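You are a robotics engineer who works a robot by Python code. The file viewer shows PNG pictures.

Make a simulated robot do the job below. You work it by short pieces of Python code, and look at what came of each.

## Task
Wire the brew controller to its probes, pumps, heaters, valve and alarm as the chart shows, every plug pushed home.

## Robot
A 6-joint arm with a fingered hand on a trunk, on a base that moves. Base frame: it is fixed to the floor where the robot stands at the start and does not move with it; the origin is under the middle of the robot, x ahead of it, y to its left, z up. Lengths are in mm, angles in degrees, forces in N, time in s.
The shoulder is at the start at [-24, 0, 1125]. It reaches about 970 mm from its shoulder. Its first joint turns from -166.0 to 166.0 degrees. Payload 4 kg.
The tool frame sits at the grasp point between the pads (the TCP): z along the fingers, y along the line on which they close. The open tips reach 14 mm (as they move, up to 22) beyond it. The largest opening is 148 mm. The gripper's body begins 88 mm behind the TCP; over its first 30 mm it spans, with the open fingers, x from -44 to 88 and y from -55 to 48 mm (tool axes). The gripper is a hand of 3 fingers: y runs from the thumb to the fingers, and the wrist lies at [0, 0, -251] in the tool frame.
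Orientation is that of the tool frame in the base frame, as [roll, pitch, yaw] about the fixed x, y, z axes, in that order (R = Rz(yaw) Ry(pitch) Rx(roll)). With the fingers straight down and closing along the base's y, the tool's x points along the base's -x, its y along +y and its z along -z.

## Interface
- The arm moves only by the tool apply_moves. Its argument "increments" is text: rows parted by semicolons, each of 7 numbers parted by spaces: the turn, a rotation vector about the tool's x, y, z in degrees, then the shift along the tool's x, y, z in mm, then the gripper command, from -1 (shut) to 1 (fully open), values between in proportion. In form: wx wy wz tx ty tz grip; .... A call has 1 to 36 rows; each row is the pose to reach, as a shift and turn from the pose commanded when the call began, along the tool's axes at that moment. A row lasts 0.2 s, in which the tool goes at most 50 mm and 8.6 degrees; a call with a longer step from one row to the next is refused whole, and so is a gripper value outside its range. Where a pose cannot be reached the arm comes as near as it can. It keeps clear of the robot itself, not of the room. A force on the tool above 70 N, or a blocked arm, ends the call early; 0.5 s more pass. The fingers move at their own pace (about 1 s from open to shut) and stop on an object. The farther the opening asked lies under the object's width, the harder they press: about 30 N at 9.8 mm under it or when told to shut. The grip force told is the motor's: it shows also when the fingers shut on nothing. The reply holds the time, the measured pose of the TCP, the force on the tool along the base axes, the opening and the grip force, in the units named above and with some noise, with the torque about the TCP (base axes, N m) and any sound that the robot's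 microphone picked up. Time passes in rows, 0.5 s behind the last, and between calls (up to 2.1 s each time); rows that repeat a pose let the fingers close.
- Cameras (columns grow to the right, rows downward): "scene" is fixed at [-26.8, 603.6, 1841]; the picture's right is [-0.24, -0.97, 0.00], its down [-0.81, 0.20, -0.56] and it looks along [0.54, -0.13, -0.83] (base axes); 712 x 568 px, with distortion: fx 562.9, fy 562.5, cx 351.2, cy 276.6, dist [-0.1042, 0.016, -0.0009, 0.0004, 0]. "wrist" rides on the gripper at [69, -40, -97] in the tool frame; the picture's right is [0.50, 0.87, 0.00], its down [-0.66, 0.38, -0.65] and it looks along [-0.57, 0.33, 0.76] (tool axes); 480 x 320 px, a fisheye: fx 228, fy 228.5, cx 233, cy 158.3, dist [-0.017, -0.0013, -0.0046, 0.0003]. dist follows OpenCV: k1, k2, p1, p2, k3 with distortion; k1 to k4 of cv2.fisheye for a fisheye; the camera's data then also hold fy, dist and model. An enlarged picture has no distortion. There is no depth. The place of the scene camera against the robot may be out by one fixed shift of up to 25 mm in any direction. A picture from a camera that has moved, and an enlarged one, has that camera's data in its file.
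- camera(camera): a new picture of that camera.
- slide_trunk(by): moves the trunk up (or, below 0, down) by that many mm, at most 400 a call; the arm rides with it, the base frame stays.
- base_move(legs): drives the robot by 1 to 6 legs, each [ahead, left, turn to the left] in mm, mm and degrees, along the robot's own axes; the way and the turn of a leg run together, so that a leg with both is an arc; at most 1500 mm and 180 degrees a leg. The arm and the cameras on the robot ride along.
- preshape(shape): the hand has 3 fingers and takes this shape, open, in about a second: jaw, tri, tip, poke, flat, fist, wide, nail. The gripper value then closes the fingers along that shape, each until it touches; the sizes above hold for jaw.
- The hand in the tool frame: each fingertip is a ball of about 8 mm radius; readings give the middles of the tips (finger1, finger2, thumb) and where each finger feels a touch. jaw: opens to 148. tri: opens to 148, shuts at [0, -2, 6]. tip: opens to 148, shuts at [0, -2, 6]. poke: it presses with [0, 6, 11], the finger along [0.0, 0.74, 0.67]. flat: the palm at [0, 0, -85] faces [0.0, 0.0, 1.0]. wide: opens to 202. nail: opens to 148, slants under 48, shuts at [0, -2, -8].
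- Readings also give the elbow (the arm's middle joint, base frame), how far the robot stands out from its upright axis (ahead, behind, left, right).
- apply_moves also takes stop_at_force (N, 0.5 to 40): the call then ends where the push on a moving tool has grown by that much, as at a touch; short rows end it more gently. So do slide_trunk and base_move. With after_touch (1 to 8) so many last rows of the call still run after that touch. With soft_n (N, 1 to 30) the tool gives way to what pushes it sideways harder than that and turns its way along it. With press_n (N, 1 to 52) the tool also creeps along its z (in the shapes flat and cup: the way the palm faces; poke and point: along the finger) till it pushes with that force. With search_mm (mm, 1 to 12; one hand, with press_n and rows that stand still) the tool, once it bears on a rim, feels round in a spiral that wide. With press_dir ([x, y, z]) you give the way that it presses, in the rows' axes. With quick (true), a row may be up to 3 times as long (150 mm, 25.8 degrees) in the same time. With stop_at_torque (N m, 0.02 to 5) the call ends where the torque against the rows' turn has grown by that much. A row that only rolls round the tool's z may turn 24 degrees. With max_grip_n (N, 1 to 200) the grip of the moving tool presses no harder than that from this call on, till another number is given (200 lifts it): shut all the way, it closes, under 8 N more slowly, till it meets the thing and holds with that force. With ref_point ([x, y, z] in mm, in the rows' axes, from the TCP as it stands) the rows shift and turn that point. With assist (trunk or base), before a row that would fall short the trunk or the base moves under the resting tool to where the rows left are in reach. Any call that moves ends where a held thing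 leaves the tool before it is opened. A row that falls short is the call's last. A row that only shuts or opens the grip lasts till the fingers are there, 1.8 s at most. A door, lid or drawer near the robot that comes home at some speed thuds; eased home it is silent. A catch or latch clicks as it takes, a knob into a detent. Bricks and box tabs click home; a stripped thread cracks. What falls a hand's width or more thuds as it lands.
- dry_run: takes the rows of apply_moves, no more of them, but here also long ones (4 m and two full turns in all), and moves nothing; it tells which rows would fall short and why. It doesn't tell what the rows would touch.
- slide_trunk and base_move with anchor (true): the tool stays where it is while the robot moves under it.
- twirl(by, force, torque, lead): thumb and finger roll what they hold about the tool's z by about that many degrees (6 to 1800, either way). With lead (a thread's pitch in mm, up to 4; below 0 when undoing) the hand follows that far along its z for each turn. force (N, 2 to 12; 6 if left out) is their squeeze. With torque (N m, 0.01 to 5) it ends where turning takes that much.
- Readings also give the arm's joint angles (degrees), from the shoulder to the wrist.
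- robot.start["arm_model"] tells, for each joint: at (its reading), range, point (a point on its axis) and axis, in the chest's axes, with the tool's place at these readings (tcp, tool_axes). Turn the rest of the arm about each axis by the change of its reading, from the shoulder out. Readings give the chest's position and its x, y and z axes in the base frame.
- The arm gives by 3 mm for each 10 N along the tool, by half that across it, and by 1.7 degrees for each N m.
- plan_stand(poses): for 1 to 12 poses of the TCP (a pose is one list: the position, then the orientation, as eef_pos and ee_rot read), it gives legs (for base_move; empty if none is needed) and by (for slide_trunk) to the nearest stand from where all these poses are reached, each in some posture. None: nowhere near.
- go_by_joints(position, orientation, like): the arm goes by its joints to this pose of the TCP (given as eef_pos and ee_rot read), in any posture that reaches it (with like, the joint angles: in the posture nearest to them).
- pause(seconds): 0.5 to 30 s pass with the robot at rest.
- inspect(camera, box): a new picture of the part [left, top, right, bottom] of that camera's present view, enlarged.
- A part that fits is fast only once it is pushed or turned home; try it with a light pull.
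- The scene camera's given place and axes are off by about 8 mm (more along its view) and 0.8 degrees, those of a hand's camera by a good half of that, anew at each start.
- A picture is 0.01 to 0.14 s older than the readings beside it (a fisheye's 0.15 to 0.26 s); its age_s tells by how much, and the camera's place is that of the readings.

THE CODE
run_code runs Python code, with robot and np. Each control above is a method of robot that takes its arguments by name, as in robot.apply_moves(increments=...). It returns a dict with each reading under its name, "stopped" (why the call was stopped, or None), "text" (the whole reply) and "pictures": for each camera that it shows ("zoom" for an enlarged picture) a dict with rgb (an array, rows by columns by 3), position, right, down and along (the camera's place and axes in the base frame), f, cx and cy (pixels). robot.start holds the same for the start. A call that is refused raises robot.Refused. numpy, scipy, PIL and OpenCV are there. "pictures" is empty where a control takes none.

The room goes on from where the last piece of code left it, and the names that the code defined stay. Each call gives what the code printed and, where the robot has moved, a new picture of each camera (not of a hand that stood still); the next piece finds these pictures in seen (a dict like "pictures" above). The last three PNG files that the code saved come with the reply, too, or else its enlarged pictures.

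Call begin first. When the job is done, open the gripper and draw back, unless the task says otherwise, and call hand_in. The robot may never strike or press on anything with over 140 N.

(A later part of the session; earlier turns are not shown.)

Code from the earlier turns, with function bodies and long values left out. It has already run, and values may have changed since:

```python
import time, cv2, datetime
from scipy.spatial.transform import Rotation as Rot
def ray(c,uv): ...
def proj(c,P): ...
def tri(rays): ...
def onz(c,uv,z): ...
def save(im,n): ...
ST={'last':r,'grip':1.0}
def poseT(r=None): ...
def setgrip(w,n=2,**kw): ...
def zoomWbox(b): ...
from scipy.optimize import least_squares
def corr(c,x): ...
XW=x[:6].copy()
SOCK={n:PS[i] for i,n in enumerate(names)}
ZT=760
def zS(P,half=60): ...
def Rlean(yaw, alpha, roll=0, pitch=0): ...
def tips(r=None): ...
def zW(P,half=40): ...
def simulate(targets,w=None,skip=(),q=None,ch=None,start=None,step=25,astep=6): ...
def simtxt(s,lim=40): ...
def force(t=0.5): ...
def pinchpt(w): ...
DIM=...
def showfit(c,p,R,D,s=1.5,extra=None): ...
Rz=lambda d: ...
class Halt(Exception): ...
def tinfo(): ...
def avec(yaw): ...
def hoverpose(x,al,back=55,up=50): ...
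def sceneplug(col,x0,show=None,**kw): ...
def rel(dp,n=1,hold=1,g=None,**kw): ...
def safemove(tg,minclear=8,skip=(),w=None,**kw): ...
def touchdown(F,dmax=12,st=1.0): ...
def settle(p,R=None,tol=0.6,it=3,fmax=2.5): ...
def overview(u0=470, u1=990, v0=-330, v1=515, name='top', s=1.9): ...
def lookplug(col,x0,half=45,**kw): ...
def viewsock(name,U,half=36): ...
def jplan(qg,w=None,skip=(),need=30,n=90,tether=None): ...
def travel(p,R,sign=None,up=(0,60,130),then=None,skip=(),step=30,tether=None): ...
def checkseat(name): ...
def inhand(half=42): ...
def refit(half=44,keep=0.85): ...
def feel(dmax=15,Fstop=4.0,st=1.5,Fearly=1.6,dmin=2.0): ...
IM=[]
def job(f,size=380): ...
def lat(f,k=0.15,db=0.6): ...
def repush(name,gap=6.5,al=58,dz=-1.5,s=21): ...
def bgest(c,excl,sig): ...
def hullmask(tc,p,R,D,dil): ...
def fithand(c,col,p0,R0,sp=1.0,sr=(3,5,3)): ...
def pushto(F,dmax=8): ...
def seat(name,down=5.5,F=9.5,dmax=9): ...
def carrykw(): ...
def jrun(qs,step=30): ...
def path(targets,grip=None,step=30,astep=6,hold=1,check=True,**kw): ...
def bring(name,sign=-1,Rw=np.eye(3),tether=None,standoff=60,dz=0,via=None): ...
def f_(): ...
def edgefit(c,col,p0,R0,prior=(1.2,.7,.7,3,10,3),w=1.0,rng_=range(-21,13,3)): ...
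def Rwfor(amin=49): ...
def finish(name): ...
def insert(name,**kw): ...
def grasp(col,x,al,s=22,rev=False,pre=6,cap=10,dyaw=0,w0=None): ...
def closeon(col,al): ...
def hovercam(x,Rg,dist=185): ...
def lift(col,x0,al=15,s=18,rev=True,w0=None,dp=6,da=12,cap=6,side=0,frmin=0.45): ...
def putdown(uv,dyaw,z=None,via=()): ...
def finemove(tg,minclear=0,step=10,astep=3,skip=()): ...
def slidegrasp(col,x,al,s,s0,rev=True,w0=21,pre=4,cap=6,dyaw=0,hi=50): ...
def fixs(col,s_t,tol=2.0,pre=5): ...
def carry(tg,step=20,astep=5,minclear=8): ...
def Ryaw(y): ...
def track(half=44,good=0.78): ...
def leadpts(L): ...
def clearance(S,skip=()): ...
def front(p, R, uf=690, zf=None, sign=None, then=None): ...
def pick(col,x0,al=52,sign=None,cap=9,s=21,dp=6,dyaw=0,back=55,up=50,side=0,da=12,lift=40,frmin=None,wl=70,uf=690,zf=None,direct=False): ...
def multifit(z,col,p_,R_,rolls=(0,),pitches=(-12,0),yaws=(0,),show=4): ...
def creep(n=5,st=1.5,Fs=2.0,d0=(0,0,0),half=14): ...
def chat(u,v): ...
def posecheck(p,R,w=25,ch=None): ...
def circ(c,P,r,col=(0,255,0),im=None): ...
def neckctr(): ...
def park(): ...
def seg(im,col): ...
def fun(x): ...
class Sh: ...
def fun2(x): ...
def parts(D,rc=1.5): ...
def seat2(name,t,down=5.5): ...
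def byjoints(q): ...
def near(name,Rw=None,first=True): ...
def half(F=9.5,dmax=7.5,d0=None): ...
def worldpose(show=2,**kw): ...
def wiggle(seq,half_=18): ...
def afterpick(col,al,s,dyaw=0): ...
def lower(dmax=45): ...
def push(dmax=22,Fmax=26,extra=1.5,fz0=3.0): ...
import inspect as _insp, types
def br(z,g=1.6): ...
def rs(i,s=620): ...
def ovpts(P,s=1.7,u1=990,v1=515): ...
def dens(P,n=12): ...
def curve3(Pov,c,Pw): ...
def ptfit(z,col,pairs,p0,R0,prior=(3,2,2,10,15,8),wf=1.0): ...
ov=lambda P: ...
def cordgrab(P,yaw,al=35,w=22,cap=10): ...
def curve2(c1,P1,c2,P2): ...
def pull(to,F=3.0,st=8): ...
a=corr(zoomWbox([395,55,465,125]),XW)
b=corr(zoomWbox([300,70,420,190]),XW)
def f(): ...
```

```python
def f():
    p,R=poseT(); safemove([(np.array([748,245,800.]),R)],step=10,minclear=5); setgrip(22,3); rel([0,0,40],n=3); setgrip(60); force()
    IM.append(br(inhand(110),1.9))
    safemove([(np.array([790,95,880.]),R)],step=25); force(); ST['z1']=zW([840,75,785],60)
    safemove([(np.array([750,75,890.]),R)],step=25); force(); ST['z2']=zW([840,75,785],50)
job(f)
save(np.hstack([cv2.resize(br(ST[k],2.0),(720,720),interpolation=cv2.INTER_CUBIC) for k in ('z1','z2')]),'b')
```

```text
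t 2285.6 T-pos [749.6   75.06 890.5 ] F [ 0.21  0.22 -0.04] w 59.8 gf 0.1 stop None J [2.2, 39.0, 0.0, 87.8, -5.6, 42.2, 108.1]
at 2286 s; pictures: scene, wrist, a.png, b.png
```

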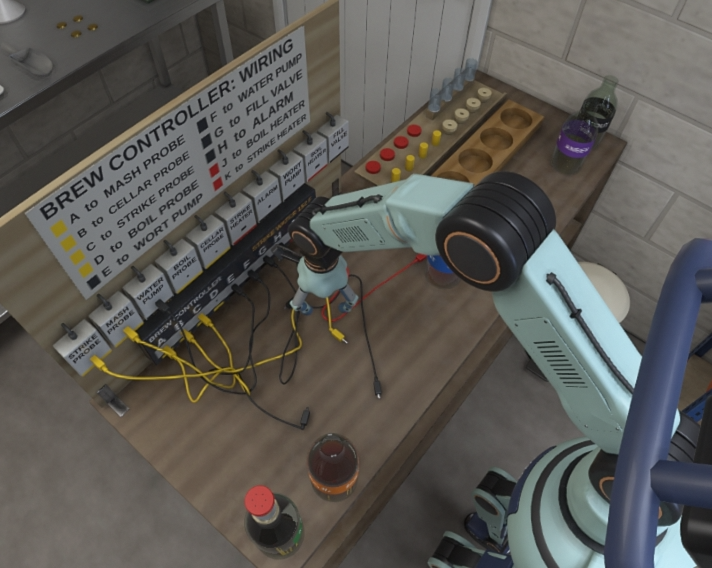

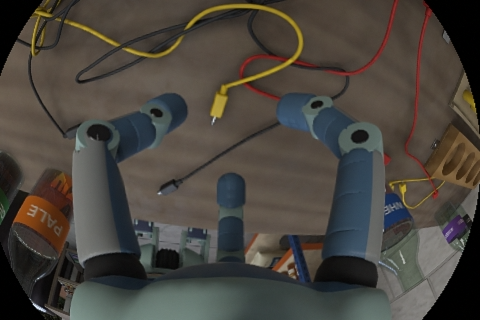

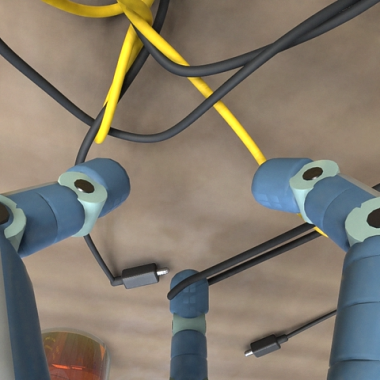

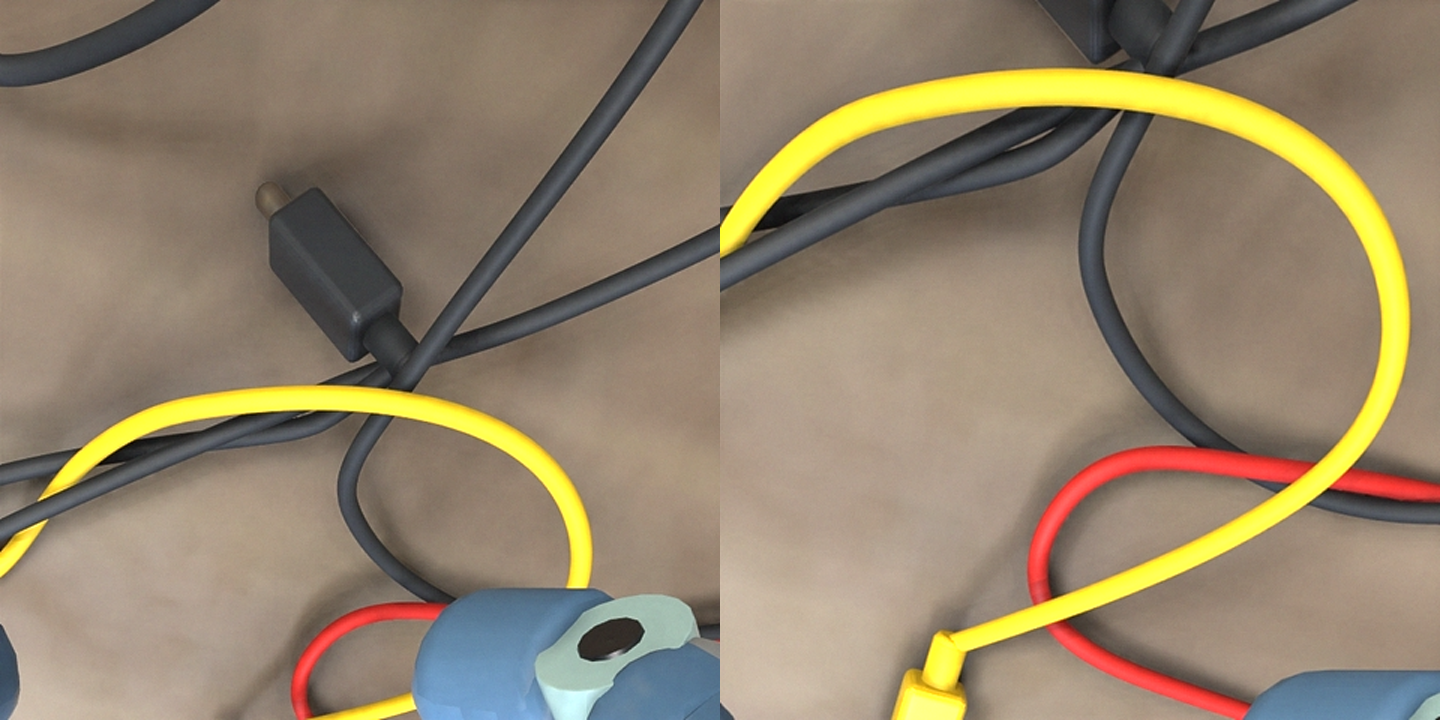

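```python
k=480/720
tip=onz(ST['z1'],np.array([267,192.])*k,763); print(tip)
print(tri([ray(ST['z1'],np.array([403,360.])*k),ray(ST['z2'],np.array([437,45.])*k)]))
def f():
    p,R=poseT()
    safemove([(np.array([815,95,870.]),R)],step=25); force(); ST['z1']=zW([850,78,780],30)
    safemove([(np.array([815,25,880.]),R)],step=25); force(); ST['z2']=zW([850,78,780],30)
job(f)
save(np.hstack([cv2.resize(br(ST[k],2.0),(720,720),interpolation=cv2.INTER_CUBIC) for k in ('z1','z2')]),'b')
```

```text
[856.86  90.52 763.  ]
(array([839.52,  64.23, 795.72]), [0.06, 0.06])
t 2288.9 T-pos [813.97  24.07 880.7 ] F [0.24 0.18 0.5 ] w 59.7 gf 0.1 stop None J [6.6, 49.6, 0.0, 67.9, -3.8, 51.2, 102.0]
at 2289 s; pictures: scene, wrist, b.png
```

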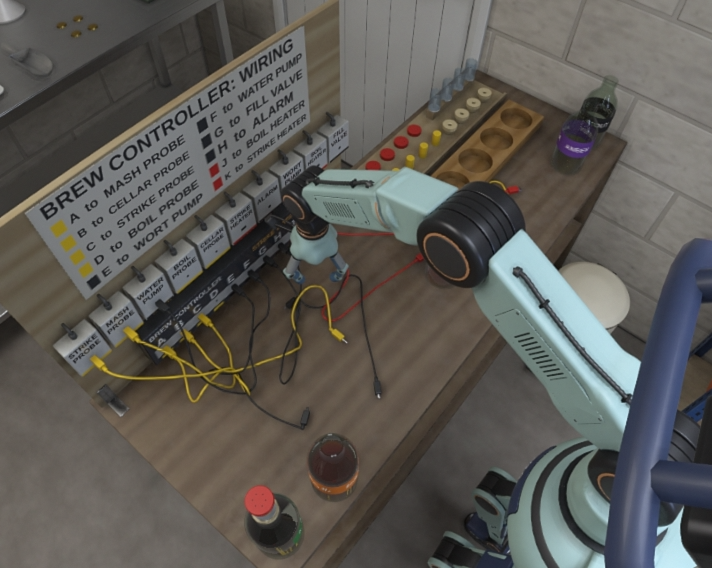

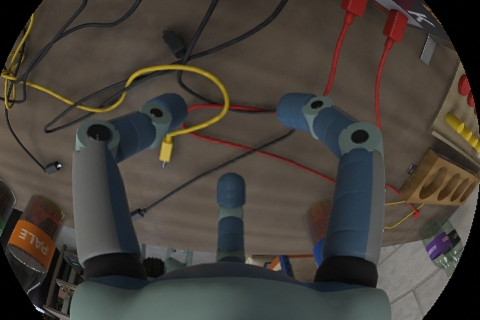

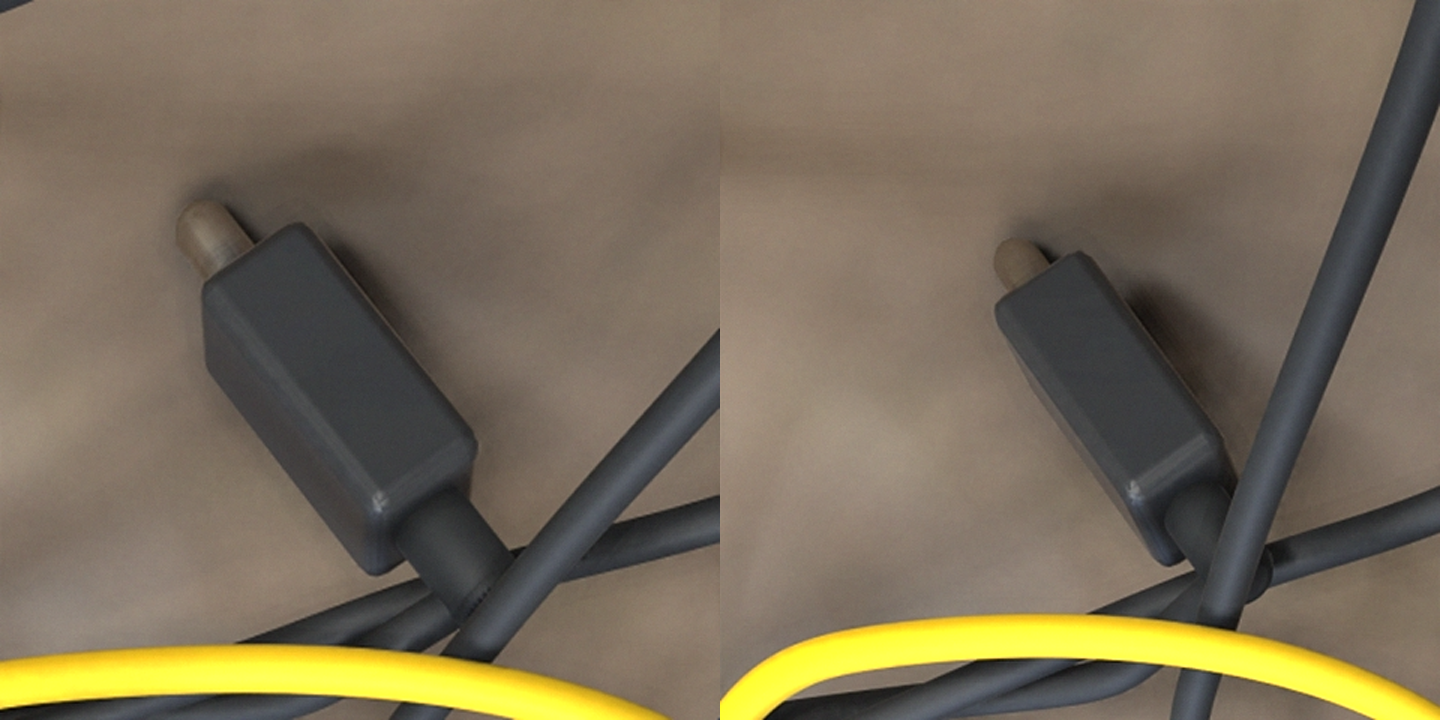

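```python
def wfit(obs,p0,e0):
    def fun(x): return p0+x[:3],Rot.from_euler('ZYX',np.array(e0)+x[3:],degrees=True).as_matrix()
    def res(x):
        p,R=fun(x); return np.concatenate([proj(c,p+R@np.array(P,float))-np.array(uv) for c,L in obs for P,uv in L])
    s=least_squares(res,np.zeros(6)); print('wfit',(p0+s.x[:3]).round(1),(np.array(e0)+s.x[3:]).round(1),'rms',np.sqrt((s.fun**2).mean()).round(1)); return fun(s.x)
M=[(8.2,0,0),(-.7,5.9,5.4),(-.7,-5.9,5.4),(-27.3,-5.9,5.4),(-27.3,5.9,5.4),(-27.3,5.9,-5.4),(-37.6,0,0)]
U1=[(205,225),(207,287),(302,228),(474,445),(378,503),(375,572),(487,585)]; U2=[(298,262),(280,303),(360,256),(500,443),(413,492),(450,562),(525,575)]
pw,Rw=wfit([(ST['z1'],list(zip(M,np.array(U1)*k))),(ST['z2'],list(zip(M,np.array(U2)*k)))],np.array([853,85,770.]),(57,45,0))
save(np.hstack([showfit(ST[n],pw,Rw,DIM['k'],s=1.3) for n in ('z1','z2')]),'a')
Gc=curve2(ST['z1'],np.array([(710,370),(620,475),(540,565),(480,640)])*k,ST['z2'],np.array([(710,0),(650,180),(580,370),(520,540),(495,620)])*k); print(Gc.round(1))
Hc=curve2(ST['z1'],np.array([(700,522),(600,550),(400,595),(300,635)])*k,ST['z2'],np.array([(720,505),(560,562),(450,595),(340,640),(200,700)])*k); print(Hc.round(1))
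Yc=curve2(ST['z1'],np.array([(40,678),(200,668),(400,675),(560,700)])*k,ST['z2'],np.array([(0,715),(80,668),(200,642),(350,636),(500,650),(650,695),(700,720)])*k); print(Yc.round(1))
```

```text
wfit [853.7  86.1 766.2] [58.9 43.1 26.2] rms 4.7
[[863.8  58.8 813.1   0.3]
 [854.4  60.9 808.5   0.2]
 [845.2  63.  803.5   0.1]
 [837.2  64.5 799.7   0.1]]
[[849.8  47.9 795.1   0.2]
 [845.   54.4 791.9   0.1]
 [835.4  68.7 785.7   0. ]
 [830.3  77.  787.4   0. ]]
[[822.8  99.8 792.5   0.1]
 [829.5  87.6 800.5   0. ]
 [834.8  72.3 806.6   0. ]
 [833.   54.8 797.2   0. ]]
at 2289 s; pictures: a.png
```

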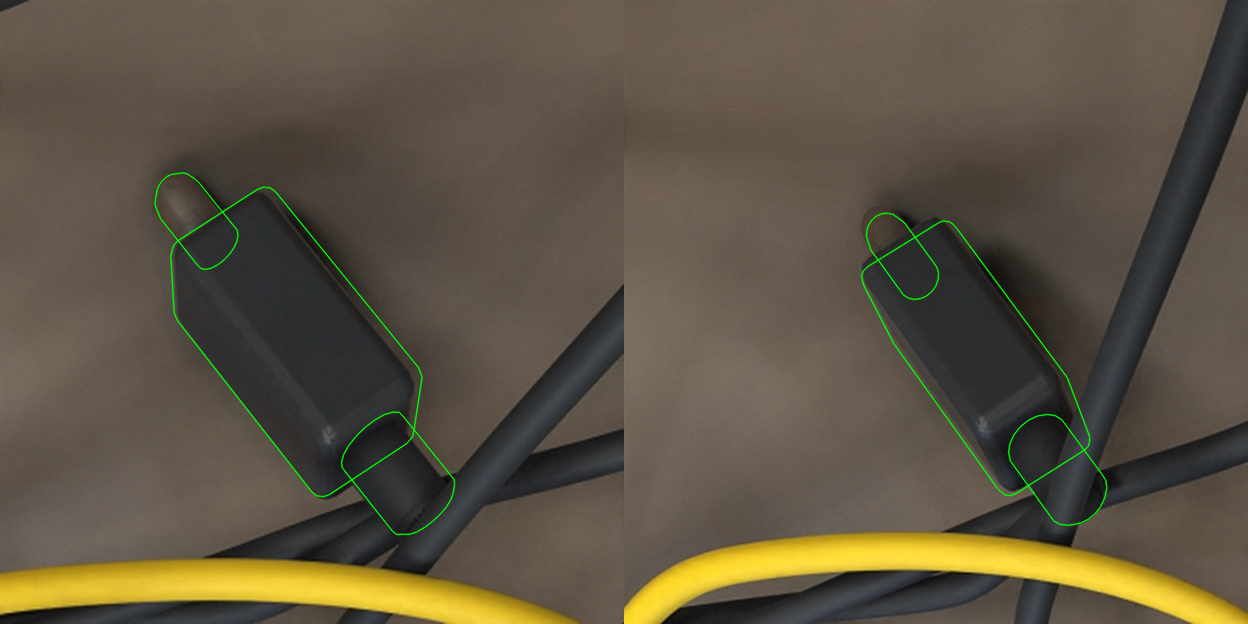

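```python
pw2=pw+[0.8,0,3.3]; ST['pw']=(pw2,Rw)
def f():
    Rg=Rlean(48,18); P=pw2-Rw[:,0]*13+[0,0,0.5]; w=20; pg=P-Rg@pinchpt(w); print(P,posecheck(pg,Rg))
    p,R=poseT(); safemove([(np.array([835,70,880.]),Rg)],step=20,astep=7); setgrip(w,3,max_grip_n=10)
    safemove([(pg+[0,5,48],Rg)],step=20); settle(pg+[0,4,30],Rg); IM.append(br(inhand(55),1.9)); tinfo()
    rel([0,-2,-15],n=3,hold=3); IM.append(br(inhand(55),1.9)); tinfo(); ST['pg']=pg
job(f,600)
```

```text
[849.57  77.92 778.92] [([8, 61, 0, 64, 25, 40, -14], {'pF': 20, 'pH': 38, 'pE': 32, 'pG': 38}), ([8, 61, 0, 64, -155, -40, 166], {'pF': 20, 'pH': 38, 'pE': 32, 'pG': 38})]
   z 817.5 F [-0.17  0.15  0.79] tipz [817.8 810.  808.9] r [16.9 17.8 18.3] w 20.7 gf 0.1 []
   z 801.8 F [-0.06  0.1   0.69] tipz [802.1 793.5 793.2] r [16.9 18.7 18.3] w 20.3 gf 0.0 []
t 2298.6 T-pos [852.11  86.39 801.8 ] F [-0.06  0.1   0.69] w 20.3 gf 0.0 stop None J [7.7, 59.0, 0.0, 64.7, 24.3, 41.0, -12.7]
at 2299 s; pictures: scene, wrist, a.png
```

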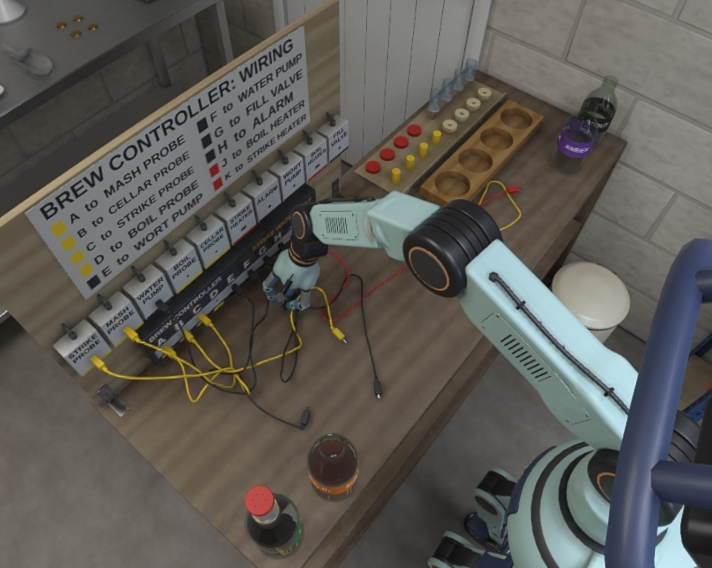

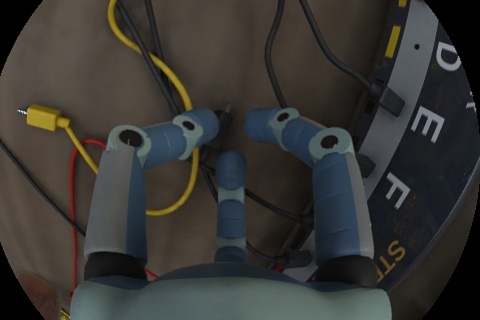

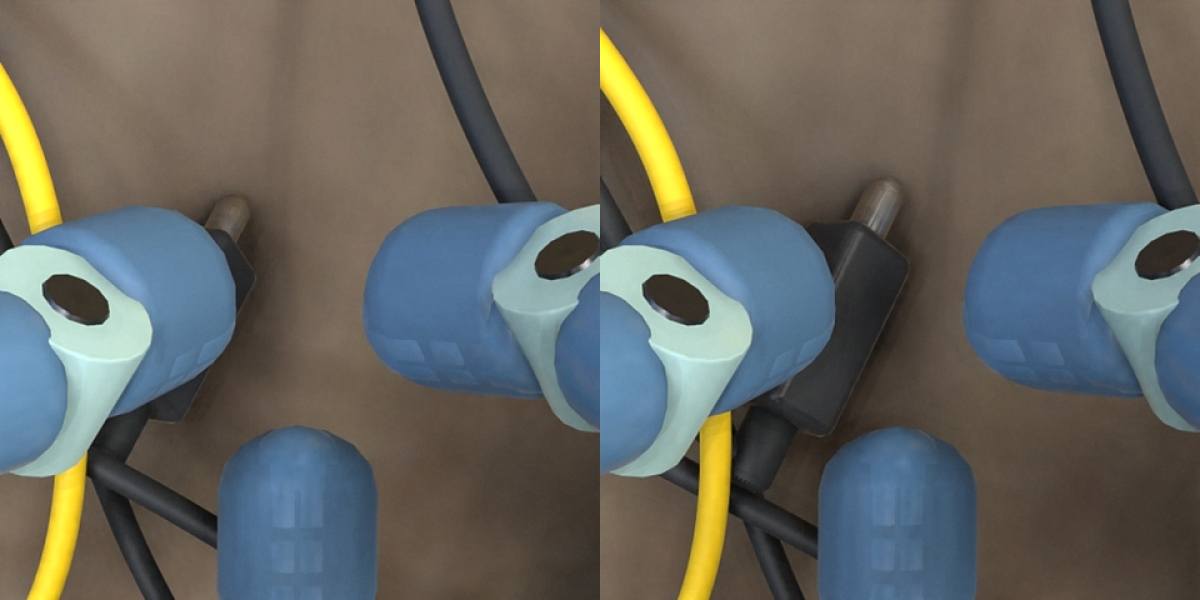

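```python
z=inhand(55); k=480/600
def wfit1(c,L,p0,e0,ztip=762.7):
    def fun(x): return p0+x[:3],Rot.from_euler('ZYX',np.array(e0)+x[3:],degrees=True).as_matrix()
    def res(x):
        p,R=fun(x); return np.r_[np.concatenate([proj(c,p+R@np.array(P,float))-np.array(uv) for P,uv in L]),3*((p+R[:,0]*7)[2]-ztip)]
    s=least_squares(res,np.zeros(6)); print('wfit',(p0+s.x[:3]).round(1),(np.array(e0)+s.x[3:]).round(1),'rms',np.sqrt((s.fun**2).mean()).round(1)); return fun(s.x)
L=[((8.2,0,0),(283,197)),((-.7,5.9,5.4),(258,230)),((-.7,-5.9,5.4),(305,263)),((-27.3,-5.9,5.4),(222,430)),((-27.3,5.9,5.4),(178,400)),((-37.6,0,0),(152,476))]
pw,Rw=wfit1(z,[(P,np.array(uv)*k) for P,uv in L],pw2,(59,20,20))
save(showfit(z,pw,Rw,DIM['k'],s=1.3),'a'); print(tips())
```

```text
wfit [858.4  92.8 764.5] [70.  26.3 20.6] rms 3.6
[[864.46  99.   802.05]
 [859.02  70.13 793.48]
 [835.72  91.77 793.25]]
at 2299 s; pictures: a.png
```

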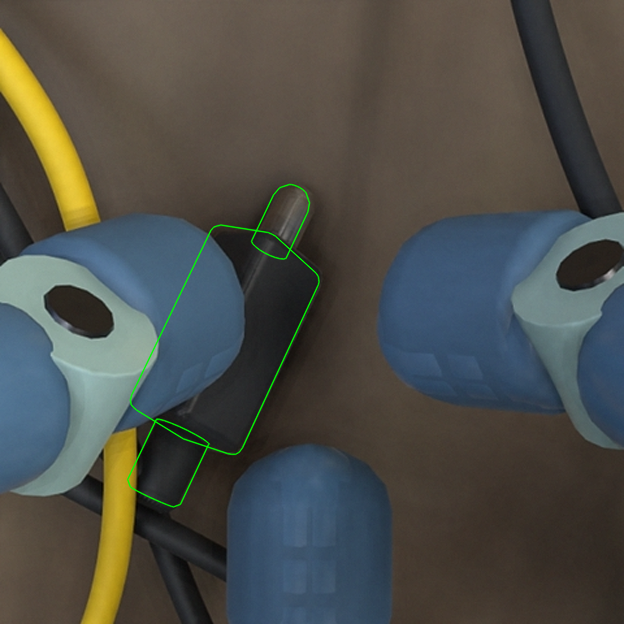

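```python
def f():
    Rg=Rlean(64,20); w=22; setgrip(w+2,2); w+=2; P=np.array([853.5,80,787]); path([(P-Rg@pinchpt(w),Rg)],step=6,astep=4); tinfo()
    rel([0,0,-8],n=2,hold=3); tinfo(); IM.append(br(inhand(55),1.9))
    rel([0,0,-6],n=2,hold=3); tinfo(); IM.append(br(inhand(55),1.9)); print(tips())
job(f,600)
```

```text
z 796.1 F [-1.22 -0.45 -0.2 ] tipz [796.8 786.9 786.6] r [19.5 20.  20.3] w 23.9 gf 0.0 []
   z 789.2 F [ 0.59 -0.27  2.57] tipz [789.9 780.2 779.7] r [19.5 19.7 20.3] w 24.2 gf 0.1 []
   z 783.6 F [ 0.85 -0.45  4.12] tipz [784.3 774.7 774.1] r [19.5 19.7 20.3] w 24.0 gf 0.0 []
[[867.45 104.54 784.29]
 [870.87  72.11 774.66]
 [839.7   86.45 774.09]]
t 2303.5 T-pos [858.65  86.07 783.6 ] F [ 0.85 -0.45  4.12] w 24.0 gf 0.0 stop None J [9.1, 64.9, 0.0, 55.8, 27.2, 48.4, -30.0]
at 2304 s; pictures: scene, wrist, a.png
```

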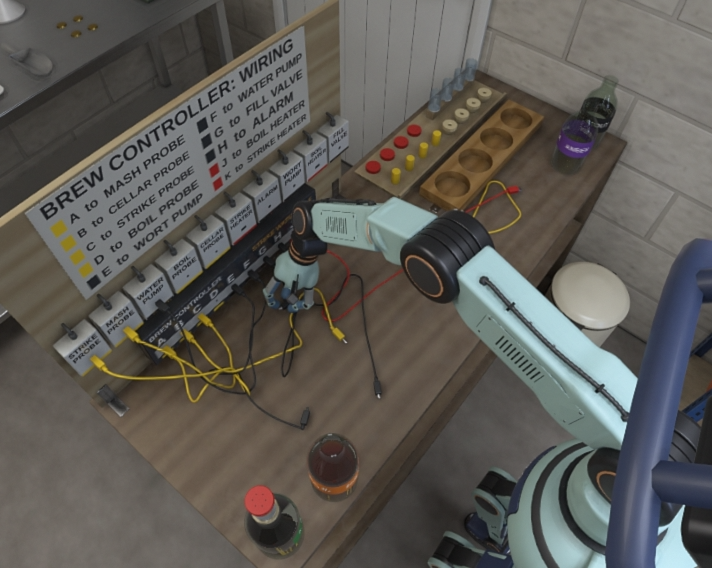

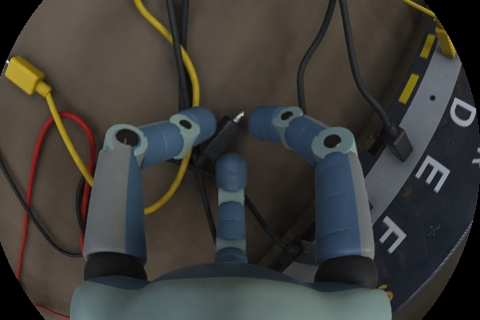

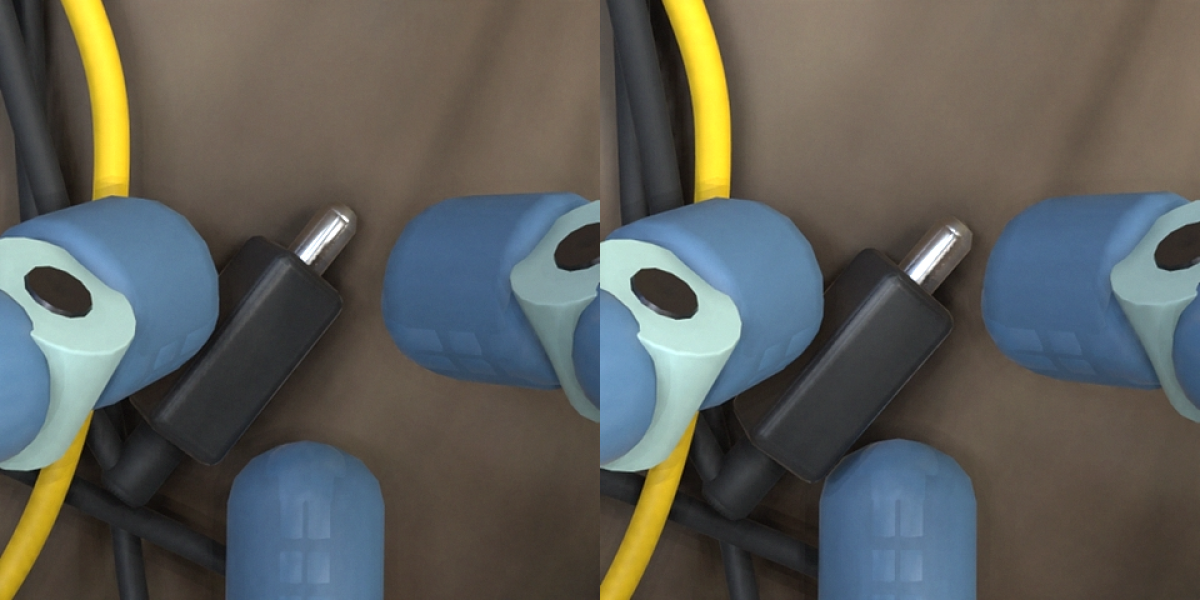

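```python
def f():
    rel([0,0,-4.5],n=2,hold=3); tinfo()
    setgrip(19,2,max_grip_n=8); setgrip(14,2); setgrip(0,4); tinfo(); IM.append(br(inhand(50),1.9))
    rel([0,0,12],n=3,hold=0); rel([0,0,28],n=4,hold=3,max_grip_n=12); tinfo(); IM.append(br(inhand(50),1.9)); IM.append(br(inhand(110),1.9))
job(f,500)
```

```text
z 780.9 F [1.05 0.52 5.51] tipz [781.6 773.1 771.4] r [19.5 19.6 20.3] w 24.3 gf 0.1 []
   z 779.6 F [-0.16  0.41  3.83] tipz [780.3 774.  772.4] r [10.1 11.4 15.9] w 17.0 gf 7.5 [(0, [1.2, 0.4, -8.2], np.float64(772.1)), (1, [-6.1, -0.4, 0.2], np.float64(774.1)), (2, [7.0, -1.1, -0.6], np.float64(771.7))]
   z 815.7 F [-0.95  0.7  -0.8 ] tipz [814.2 811.6 808.7] r [ 9.  10.9 14.2] w 13.9 gf 11.7 [(0, [2.3, -1.1, -7.4], np.float64(806.7)), (1, [-5.3, 2.2, -0.9], np.float64(810.7)), (2, [5.1, -1.9, 0.0], np.float64(808.8))]
t 2310.7 T-pos [858.79  86.59 815.7 ] F [-0.95  0.7  -0.8 ] w 13.9 gf 11.7 stop None J [9.1, 61.3, 0.0, 57.5, 26.6, 50.4, -28.8]
at 2311 s; pictures: scene, wrist, a.png
```

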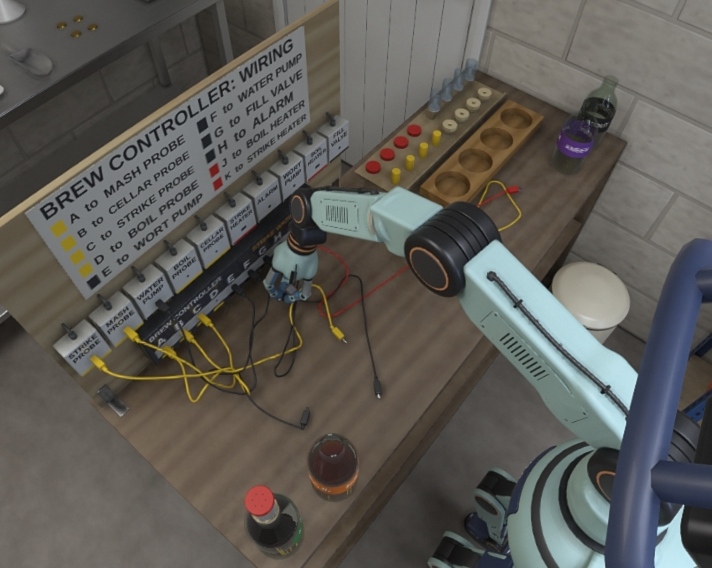

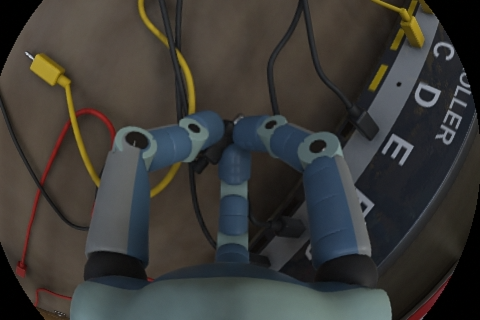

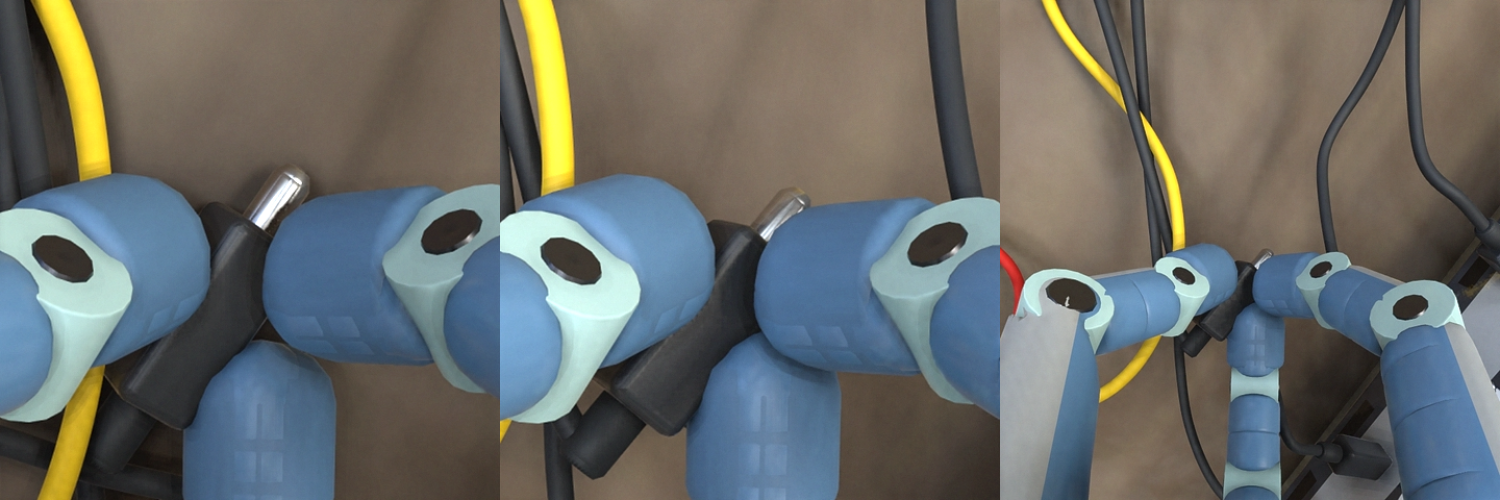

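```python
def f():
    p,R=poseT(); pin=lambda P,Ri:(np.array(P,float)-Ri@pinchpt(14),Ri)
    tg=[pin([838,62,835],Rz(-45)@R),pin([815,25,838],Rz(-100)@R),pin([800,-30,835],Rz(-135)@R)]
    s=simulate(tg,step=12,astep=6); print(simtxt(s))
    if s['err']>3 or min(v for k,v in s['clear'].items())<8: raise Halt('refused')
    path(tg,step=12,astep=7,stop_at_force=3.5); tinfo(); IM.append(br(inhand(50),1.9)); IM.append(br(inhand(110),1.9))
job(f,500)
```

```text
q [  6.  51.   0.  76. -27.  41. 145.] err 0.0 jump 11 marg 27 clear {'pF': 30, 'pH': 32, 'pG': 27}
   z 845.2 F [ 0.26 -0.32 -0.2 ] tipz [843.9 840.6 838.2] r [ 8.2 10.6 14.2] w 12.5 gf 11.8 [(0, [-2.4, -0.3, -7.0], np.float64(837.0)), (1, [4.1, 1.3, -0.2], np.float64(840.4)), (2, [-4.9, -3.6, 0.3], np.float64(838.5))]
t 2317.0 T-pos [801.91 -35.32 845.2 ] F [ 0.26 -0.32 -0.2 ] w 12.5 gf 11.8 stop None J [6.7, 50.8, 0.0, 74.9, -26.0, 41.7, 143.8]
at 2317 s; pictures: scene, wrist, a.png
```

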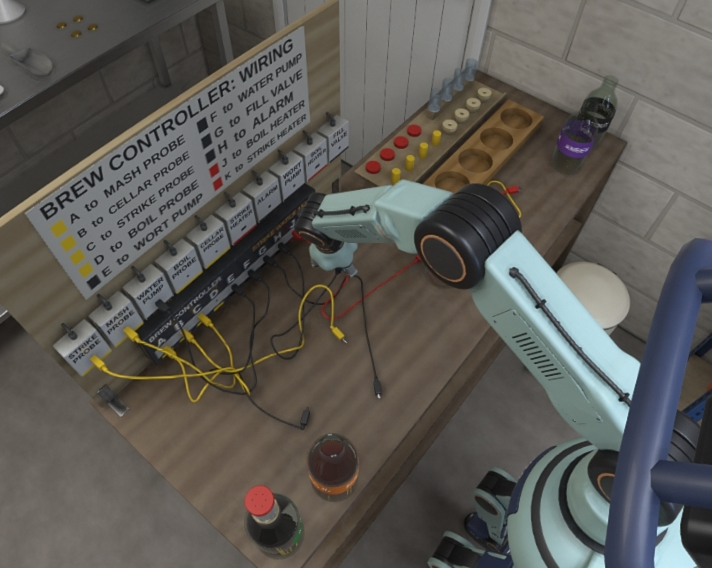

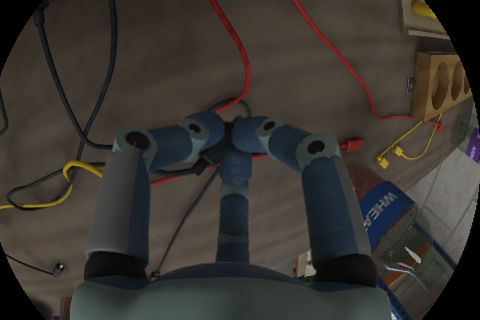

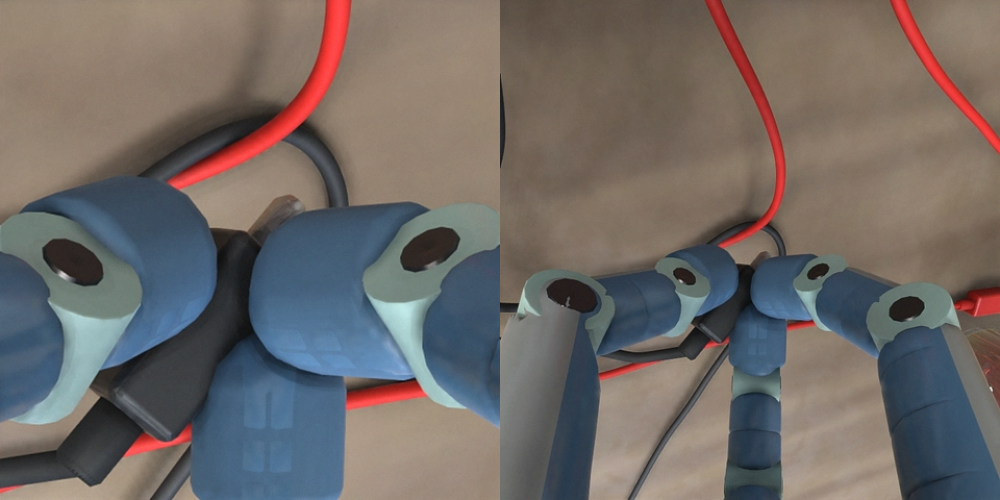

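```python
def f():
    p,R=poseT(); Rn=Rz(10)@R; pin=lambda P,Ri:(np.array(P,float)-Ri@pinchpt(14),Ri)
    tg=[pin([795,-115,825],Rn),pin([792,-135,790],Rn)]
    s=simulate(tg,step=12,astep=6); print(simtxt(s))
    if s['err']>3 or min(v for k,v in s['clear'].items())<8: raise Halt('refused')
    path(tg,step=12,astep=7,stop_at_force=3.5); tinfo(); IM.append(br(inhand(110),1.9))
    rel([0,0,-12],n=2,hold=2); print(touchdown(1.5,dmax=12,st=2)); tinfo()
    setgrip(20,3); setgrip(28,2); rel([0,0,45],n=4); setgrip(70); force(); IM.append(br(inhand(85),1.9))
    p,R=poseT(); safemove([(np.array([740,-60,960.]),R)],step=25)
    travel(np.array([640,-270,1130.]),Rlean(-20,60),sign=-1)
job(f,500)
overview(560,990,-330,400,'top',2.0)
```

```text
q [ 17.  56.   0.  74. -23.  32. 123.] err 0.1 jump 3 marg 30 clear {'table': 22}
   z 798.7 F [-0.19  1.9  -0.5 ] tipz [798.6 794.6 790.5] r [ 7.   9.9 13.6] w 12.1 gf 11.9 [(0, [-2.5, -1.8, -8.6], np.float64(789.9)), (1, [4.4, 1.9, -1.8], np.float64(792.8)), (2, [-3.3, -2.2, 0.7], np.float64(791.2))]
[-0.37  0.19  1.78]
   z 783.1 F [-0.37  0.19  1.78] tipz [782.8 778.4 775.2] r [ 7.6  9.5 14.3] w 12.2 gf 12.7 [(0, [-1.5, -0.3, -8.3], np.float64(774.5)), (1, [3.5, 1.9, -1.3], np.float64(777.1)), (2, [-4.8, -2.1, 0.7], np.float64(775.9))]
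t 2335.6 T-pos [ 639.88 -272.27 1129.5 ] F [-0.66  0.62  0.2 ] w 69.2 gf 0.1 stop None J [51.0, 11.3, 0.0, 119.3, -66.0, -32.0, 111.6]
at 2336 s; pictures: scene, wrist, a.png, top.png
```

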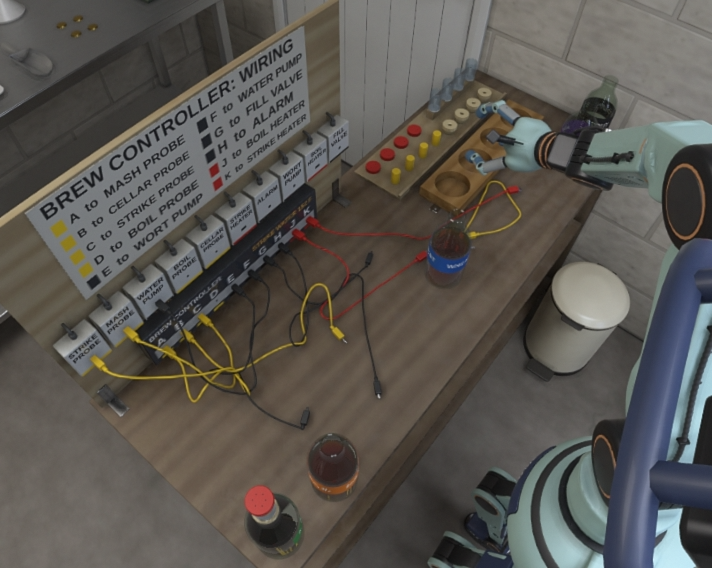

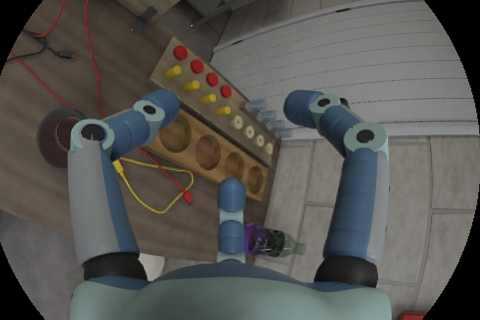

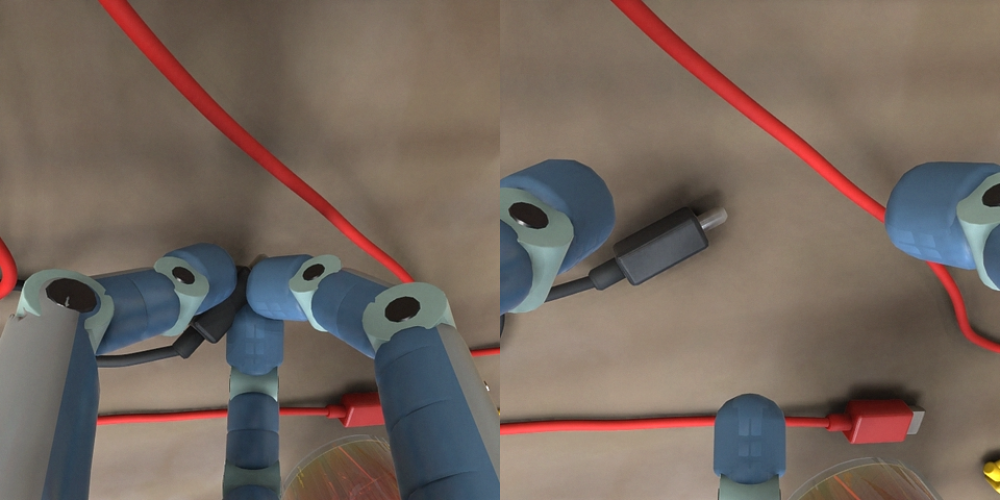

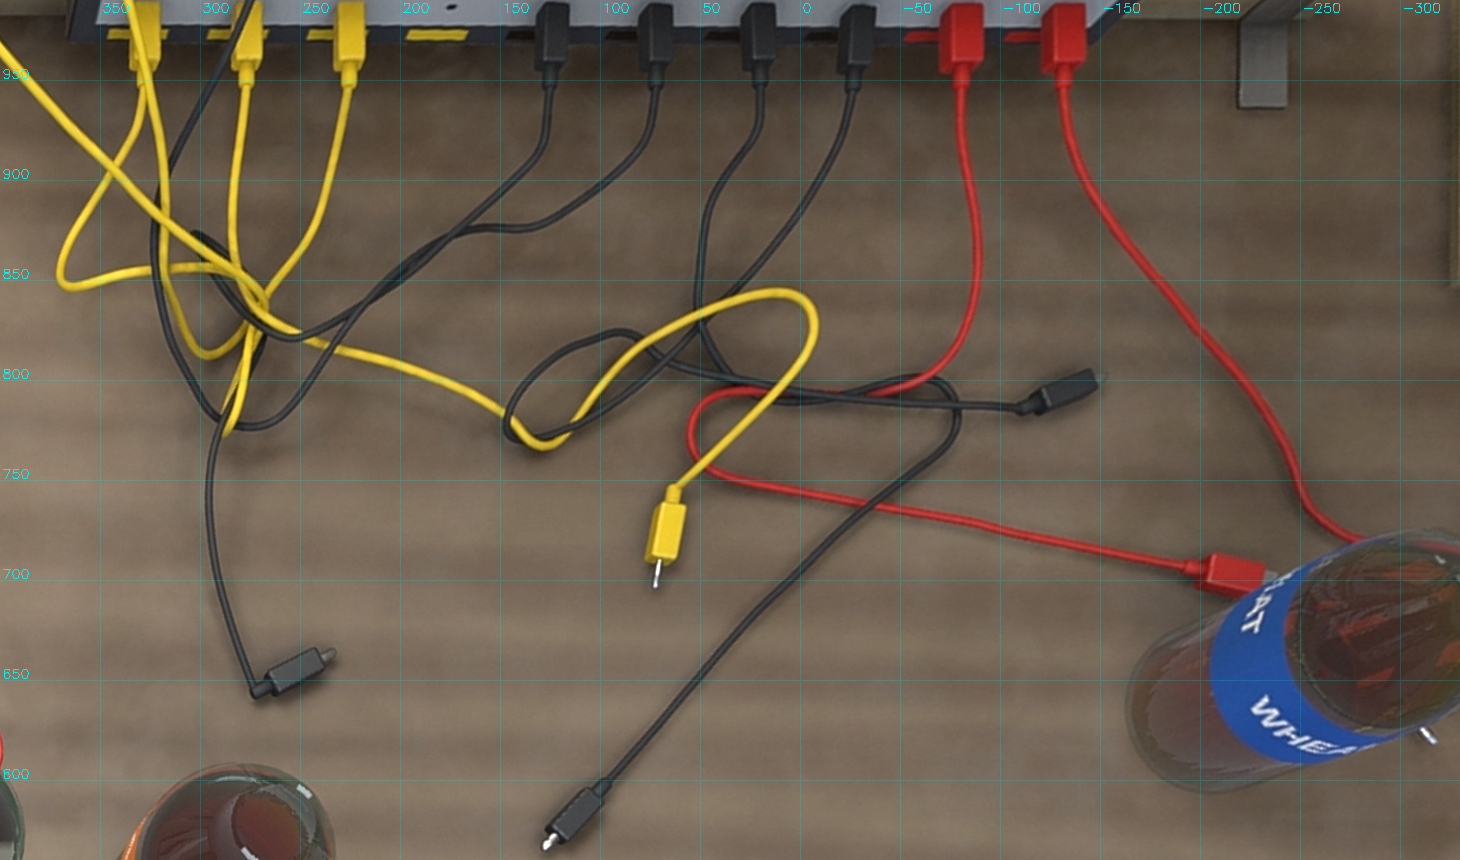

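```python
x=sceneplug('k',[801,-147,-69],show='a'); ST['x']=x
for bv in (110,40):
    ch=chat(186,bv); print('base',bv)
    for P,yaw in ((x[:2]-avec(x[2])[:2]*21,x[2]),((722,-110),-100),((700,3),-47)):
        Rg=Rlean(yaw,54); print('  ',posecheck(np.r_[P,ZT+9.3]-Rg@pinchpt(24),Rg,ch=ch))
    Rg=Rlean(0,54); print('   ins',posecheck(SOCK['ALARM']-[32,0,0]-Rg@pinchpt(14),Rg,ch=ch))
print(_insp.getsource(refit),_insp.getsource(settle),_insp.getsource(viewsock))
```

```text
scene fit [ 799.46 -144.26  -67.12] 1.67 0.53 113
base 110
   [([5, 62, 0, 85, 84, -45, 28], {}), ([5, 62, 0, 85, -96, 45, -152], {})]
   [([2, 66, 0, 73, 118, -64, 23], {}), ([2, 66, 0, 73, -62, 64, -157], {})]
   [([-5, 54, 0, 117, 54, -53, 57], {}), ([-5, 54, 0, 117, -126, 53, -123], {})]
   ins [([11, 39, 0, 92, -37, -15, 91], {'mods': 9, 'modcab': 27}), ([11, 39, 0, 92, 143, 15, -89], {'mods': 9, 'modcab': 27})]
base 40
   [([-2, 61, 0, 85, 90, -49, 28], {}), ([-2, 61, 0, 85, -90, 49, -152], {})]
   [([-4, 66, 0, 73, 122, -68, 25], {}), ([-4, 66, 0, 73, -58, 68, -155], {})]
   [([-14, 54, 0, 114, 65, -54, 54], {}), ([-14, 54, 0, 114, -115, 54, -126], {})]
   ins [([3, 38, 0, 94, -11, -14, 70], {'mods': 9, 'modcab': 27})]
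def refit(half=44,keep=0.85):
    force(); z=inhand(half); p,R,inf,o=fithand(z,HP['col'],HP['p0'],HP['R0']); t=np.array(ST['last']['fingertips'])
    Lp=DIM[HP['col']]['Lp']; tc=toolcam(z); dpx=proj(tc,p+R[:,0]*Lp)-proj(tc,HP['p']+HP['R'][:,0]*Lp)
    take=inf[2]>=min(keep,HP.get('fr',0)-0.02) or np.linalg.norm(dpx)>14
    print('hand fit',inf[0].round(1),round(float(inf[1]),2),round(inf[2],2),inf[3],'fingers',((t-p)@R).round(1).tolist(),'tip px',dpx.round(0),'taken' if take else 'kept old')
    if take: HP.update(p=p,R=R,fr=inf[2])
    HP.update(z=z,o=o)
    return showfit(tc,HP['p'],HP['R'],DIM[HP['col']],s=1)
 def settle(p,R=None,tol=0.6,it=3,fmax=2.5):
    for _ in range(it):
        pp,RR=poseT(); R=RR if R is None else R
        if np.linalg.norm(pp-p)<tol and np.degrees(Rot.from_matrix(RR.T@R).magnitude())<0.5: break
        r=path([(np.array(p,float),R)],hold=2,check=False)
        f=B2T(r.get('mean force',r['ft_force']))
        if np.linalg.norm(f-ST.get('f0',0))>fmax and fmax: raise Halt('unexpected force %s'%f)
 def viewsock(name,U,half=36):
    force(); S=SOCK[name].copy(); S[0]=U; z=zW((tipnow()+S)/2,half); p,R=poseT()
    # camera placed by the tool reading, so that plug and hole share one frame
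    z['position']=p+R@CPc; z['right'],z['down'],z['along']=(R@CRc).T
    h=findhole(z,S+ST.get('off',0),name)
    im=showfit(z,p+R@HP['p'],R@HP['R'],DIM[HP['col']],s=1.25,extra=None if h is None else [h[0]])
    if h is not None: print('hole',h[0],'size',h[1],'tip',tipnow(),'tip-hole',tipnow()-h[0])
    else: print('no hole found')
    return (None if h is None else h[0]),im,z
at 2336 s; pictures: a.png
```

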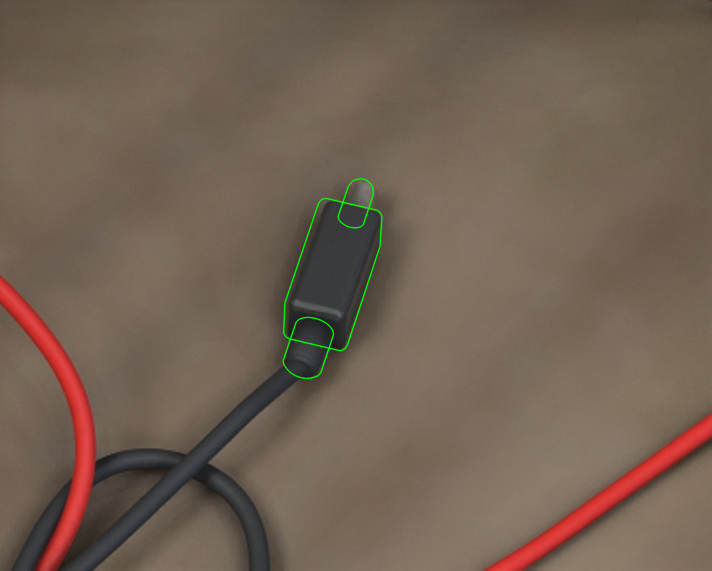

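```python
def findcord(P,yaw,col,L=22,half=45):
    force(); z=zW(np.r_[P[:2],ZT+2],half); a=avec(yaw); n=np.array([-a[1],a[0],0]); s_=np.arange(-L,L+.1,1.0); t_=np.arange(-12,12.01,0.2)
    G=np.r_[P[:2],ZT+2]+s_[:,None,None]*a+t_[None,:,None]*n; uv=proj(z,G.reshape(-1,3)).reshape(len(s_),len(t_),2).astype(np.float32)
    I=cv2.remap(np.ascontiguousarray(z['rgb']),uv[...,0],uv[...,1],cv2.INTER_LINEAR).astype(float)+1
    r,g,b=I[...,0],I[...,1],I[...,2]
    m={'r':(r>1.7*g),'y':(g>1.7*b)&(r>g),'k':(b>0.95*r)&(b<1.3*r)&(g<0.8*np.median(g))}[col]
    w=m.sum(1)*0.2; ok=(w>2.5)&(w<7); c=(m*t_).sum(1)/np.maximum(m.sum(1),1)
    if ok.sum()<12: IM.append(br(z)); raise Halt('cord not found')
    k1,k0=np.polyfit(s_[ok],c[ok],1); Pn=np.r_[P[:2],ZT+2]+k0*n; yn=yaw+np.degrees(np.arctan(k1))
    print('cord',Pn.round(1),round(yn,1),'n',ok.sum(),'width',np.median(w[ok]).round(1),'res',np.std(c[ok]-k0-k1*s_[ok]).round(2))
    im=br(z); 
    for q in proj(z,Pn+np.array([-L,0,L])[:,None]*avec(yn)): cv2.circle(im,tuple(int(v) for v in q),3,(0,255,0),-1)
    IM.append(im); return np.r_[Pn[:2],yn]
def f():
    setgrip(70); ph,pg,Rg=hoverpose(np.array([718,-132,-100.]),54,45,55)
    travel(ph,Rg,sign=-1,then=[(pg,Rg)]); ST['anv']=findcord([722,-110],-100,'r')
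    x=ST['x']; ph,pg,Rg=hoverpose(x,54,50,55); safemove([(ph,Rg)],step=20,astep=7)
    x,fr,im=lookplug('k',x); ST['x']=x; IM.append(im)
job(f,600)
```

```text
cord [ 723.5 -110.3  762. ] -103.0 n 45 width 4.4 res 0.22
wrist fit [ 797.4  -145.1   -70.93] 1.96 0.5 115
t 2348.6 T-pos [773.69 -77.3  836.4 ] F [ 0.39 -0.15  0.13] w 69.2 gf 0.0 stop None J [0.5, 52.9, 0.0, 93.4, 88.1, -48.3, 26.8]
at 2349 s; pictures: scene, wrist, a.png
```

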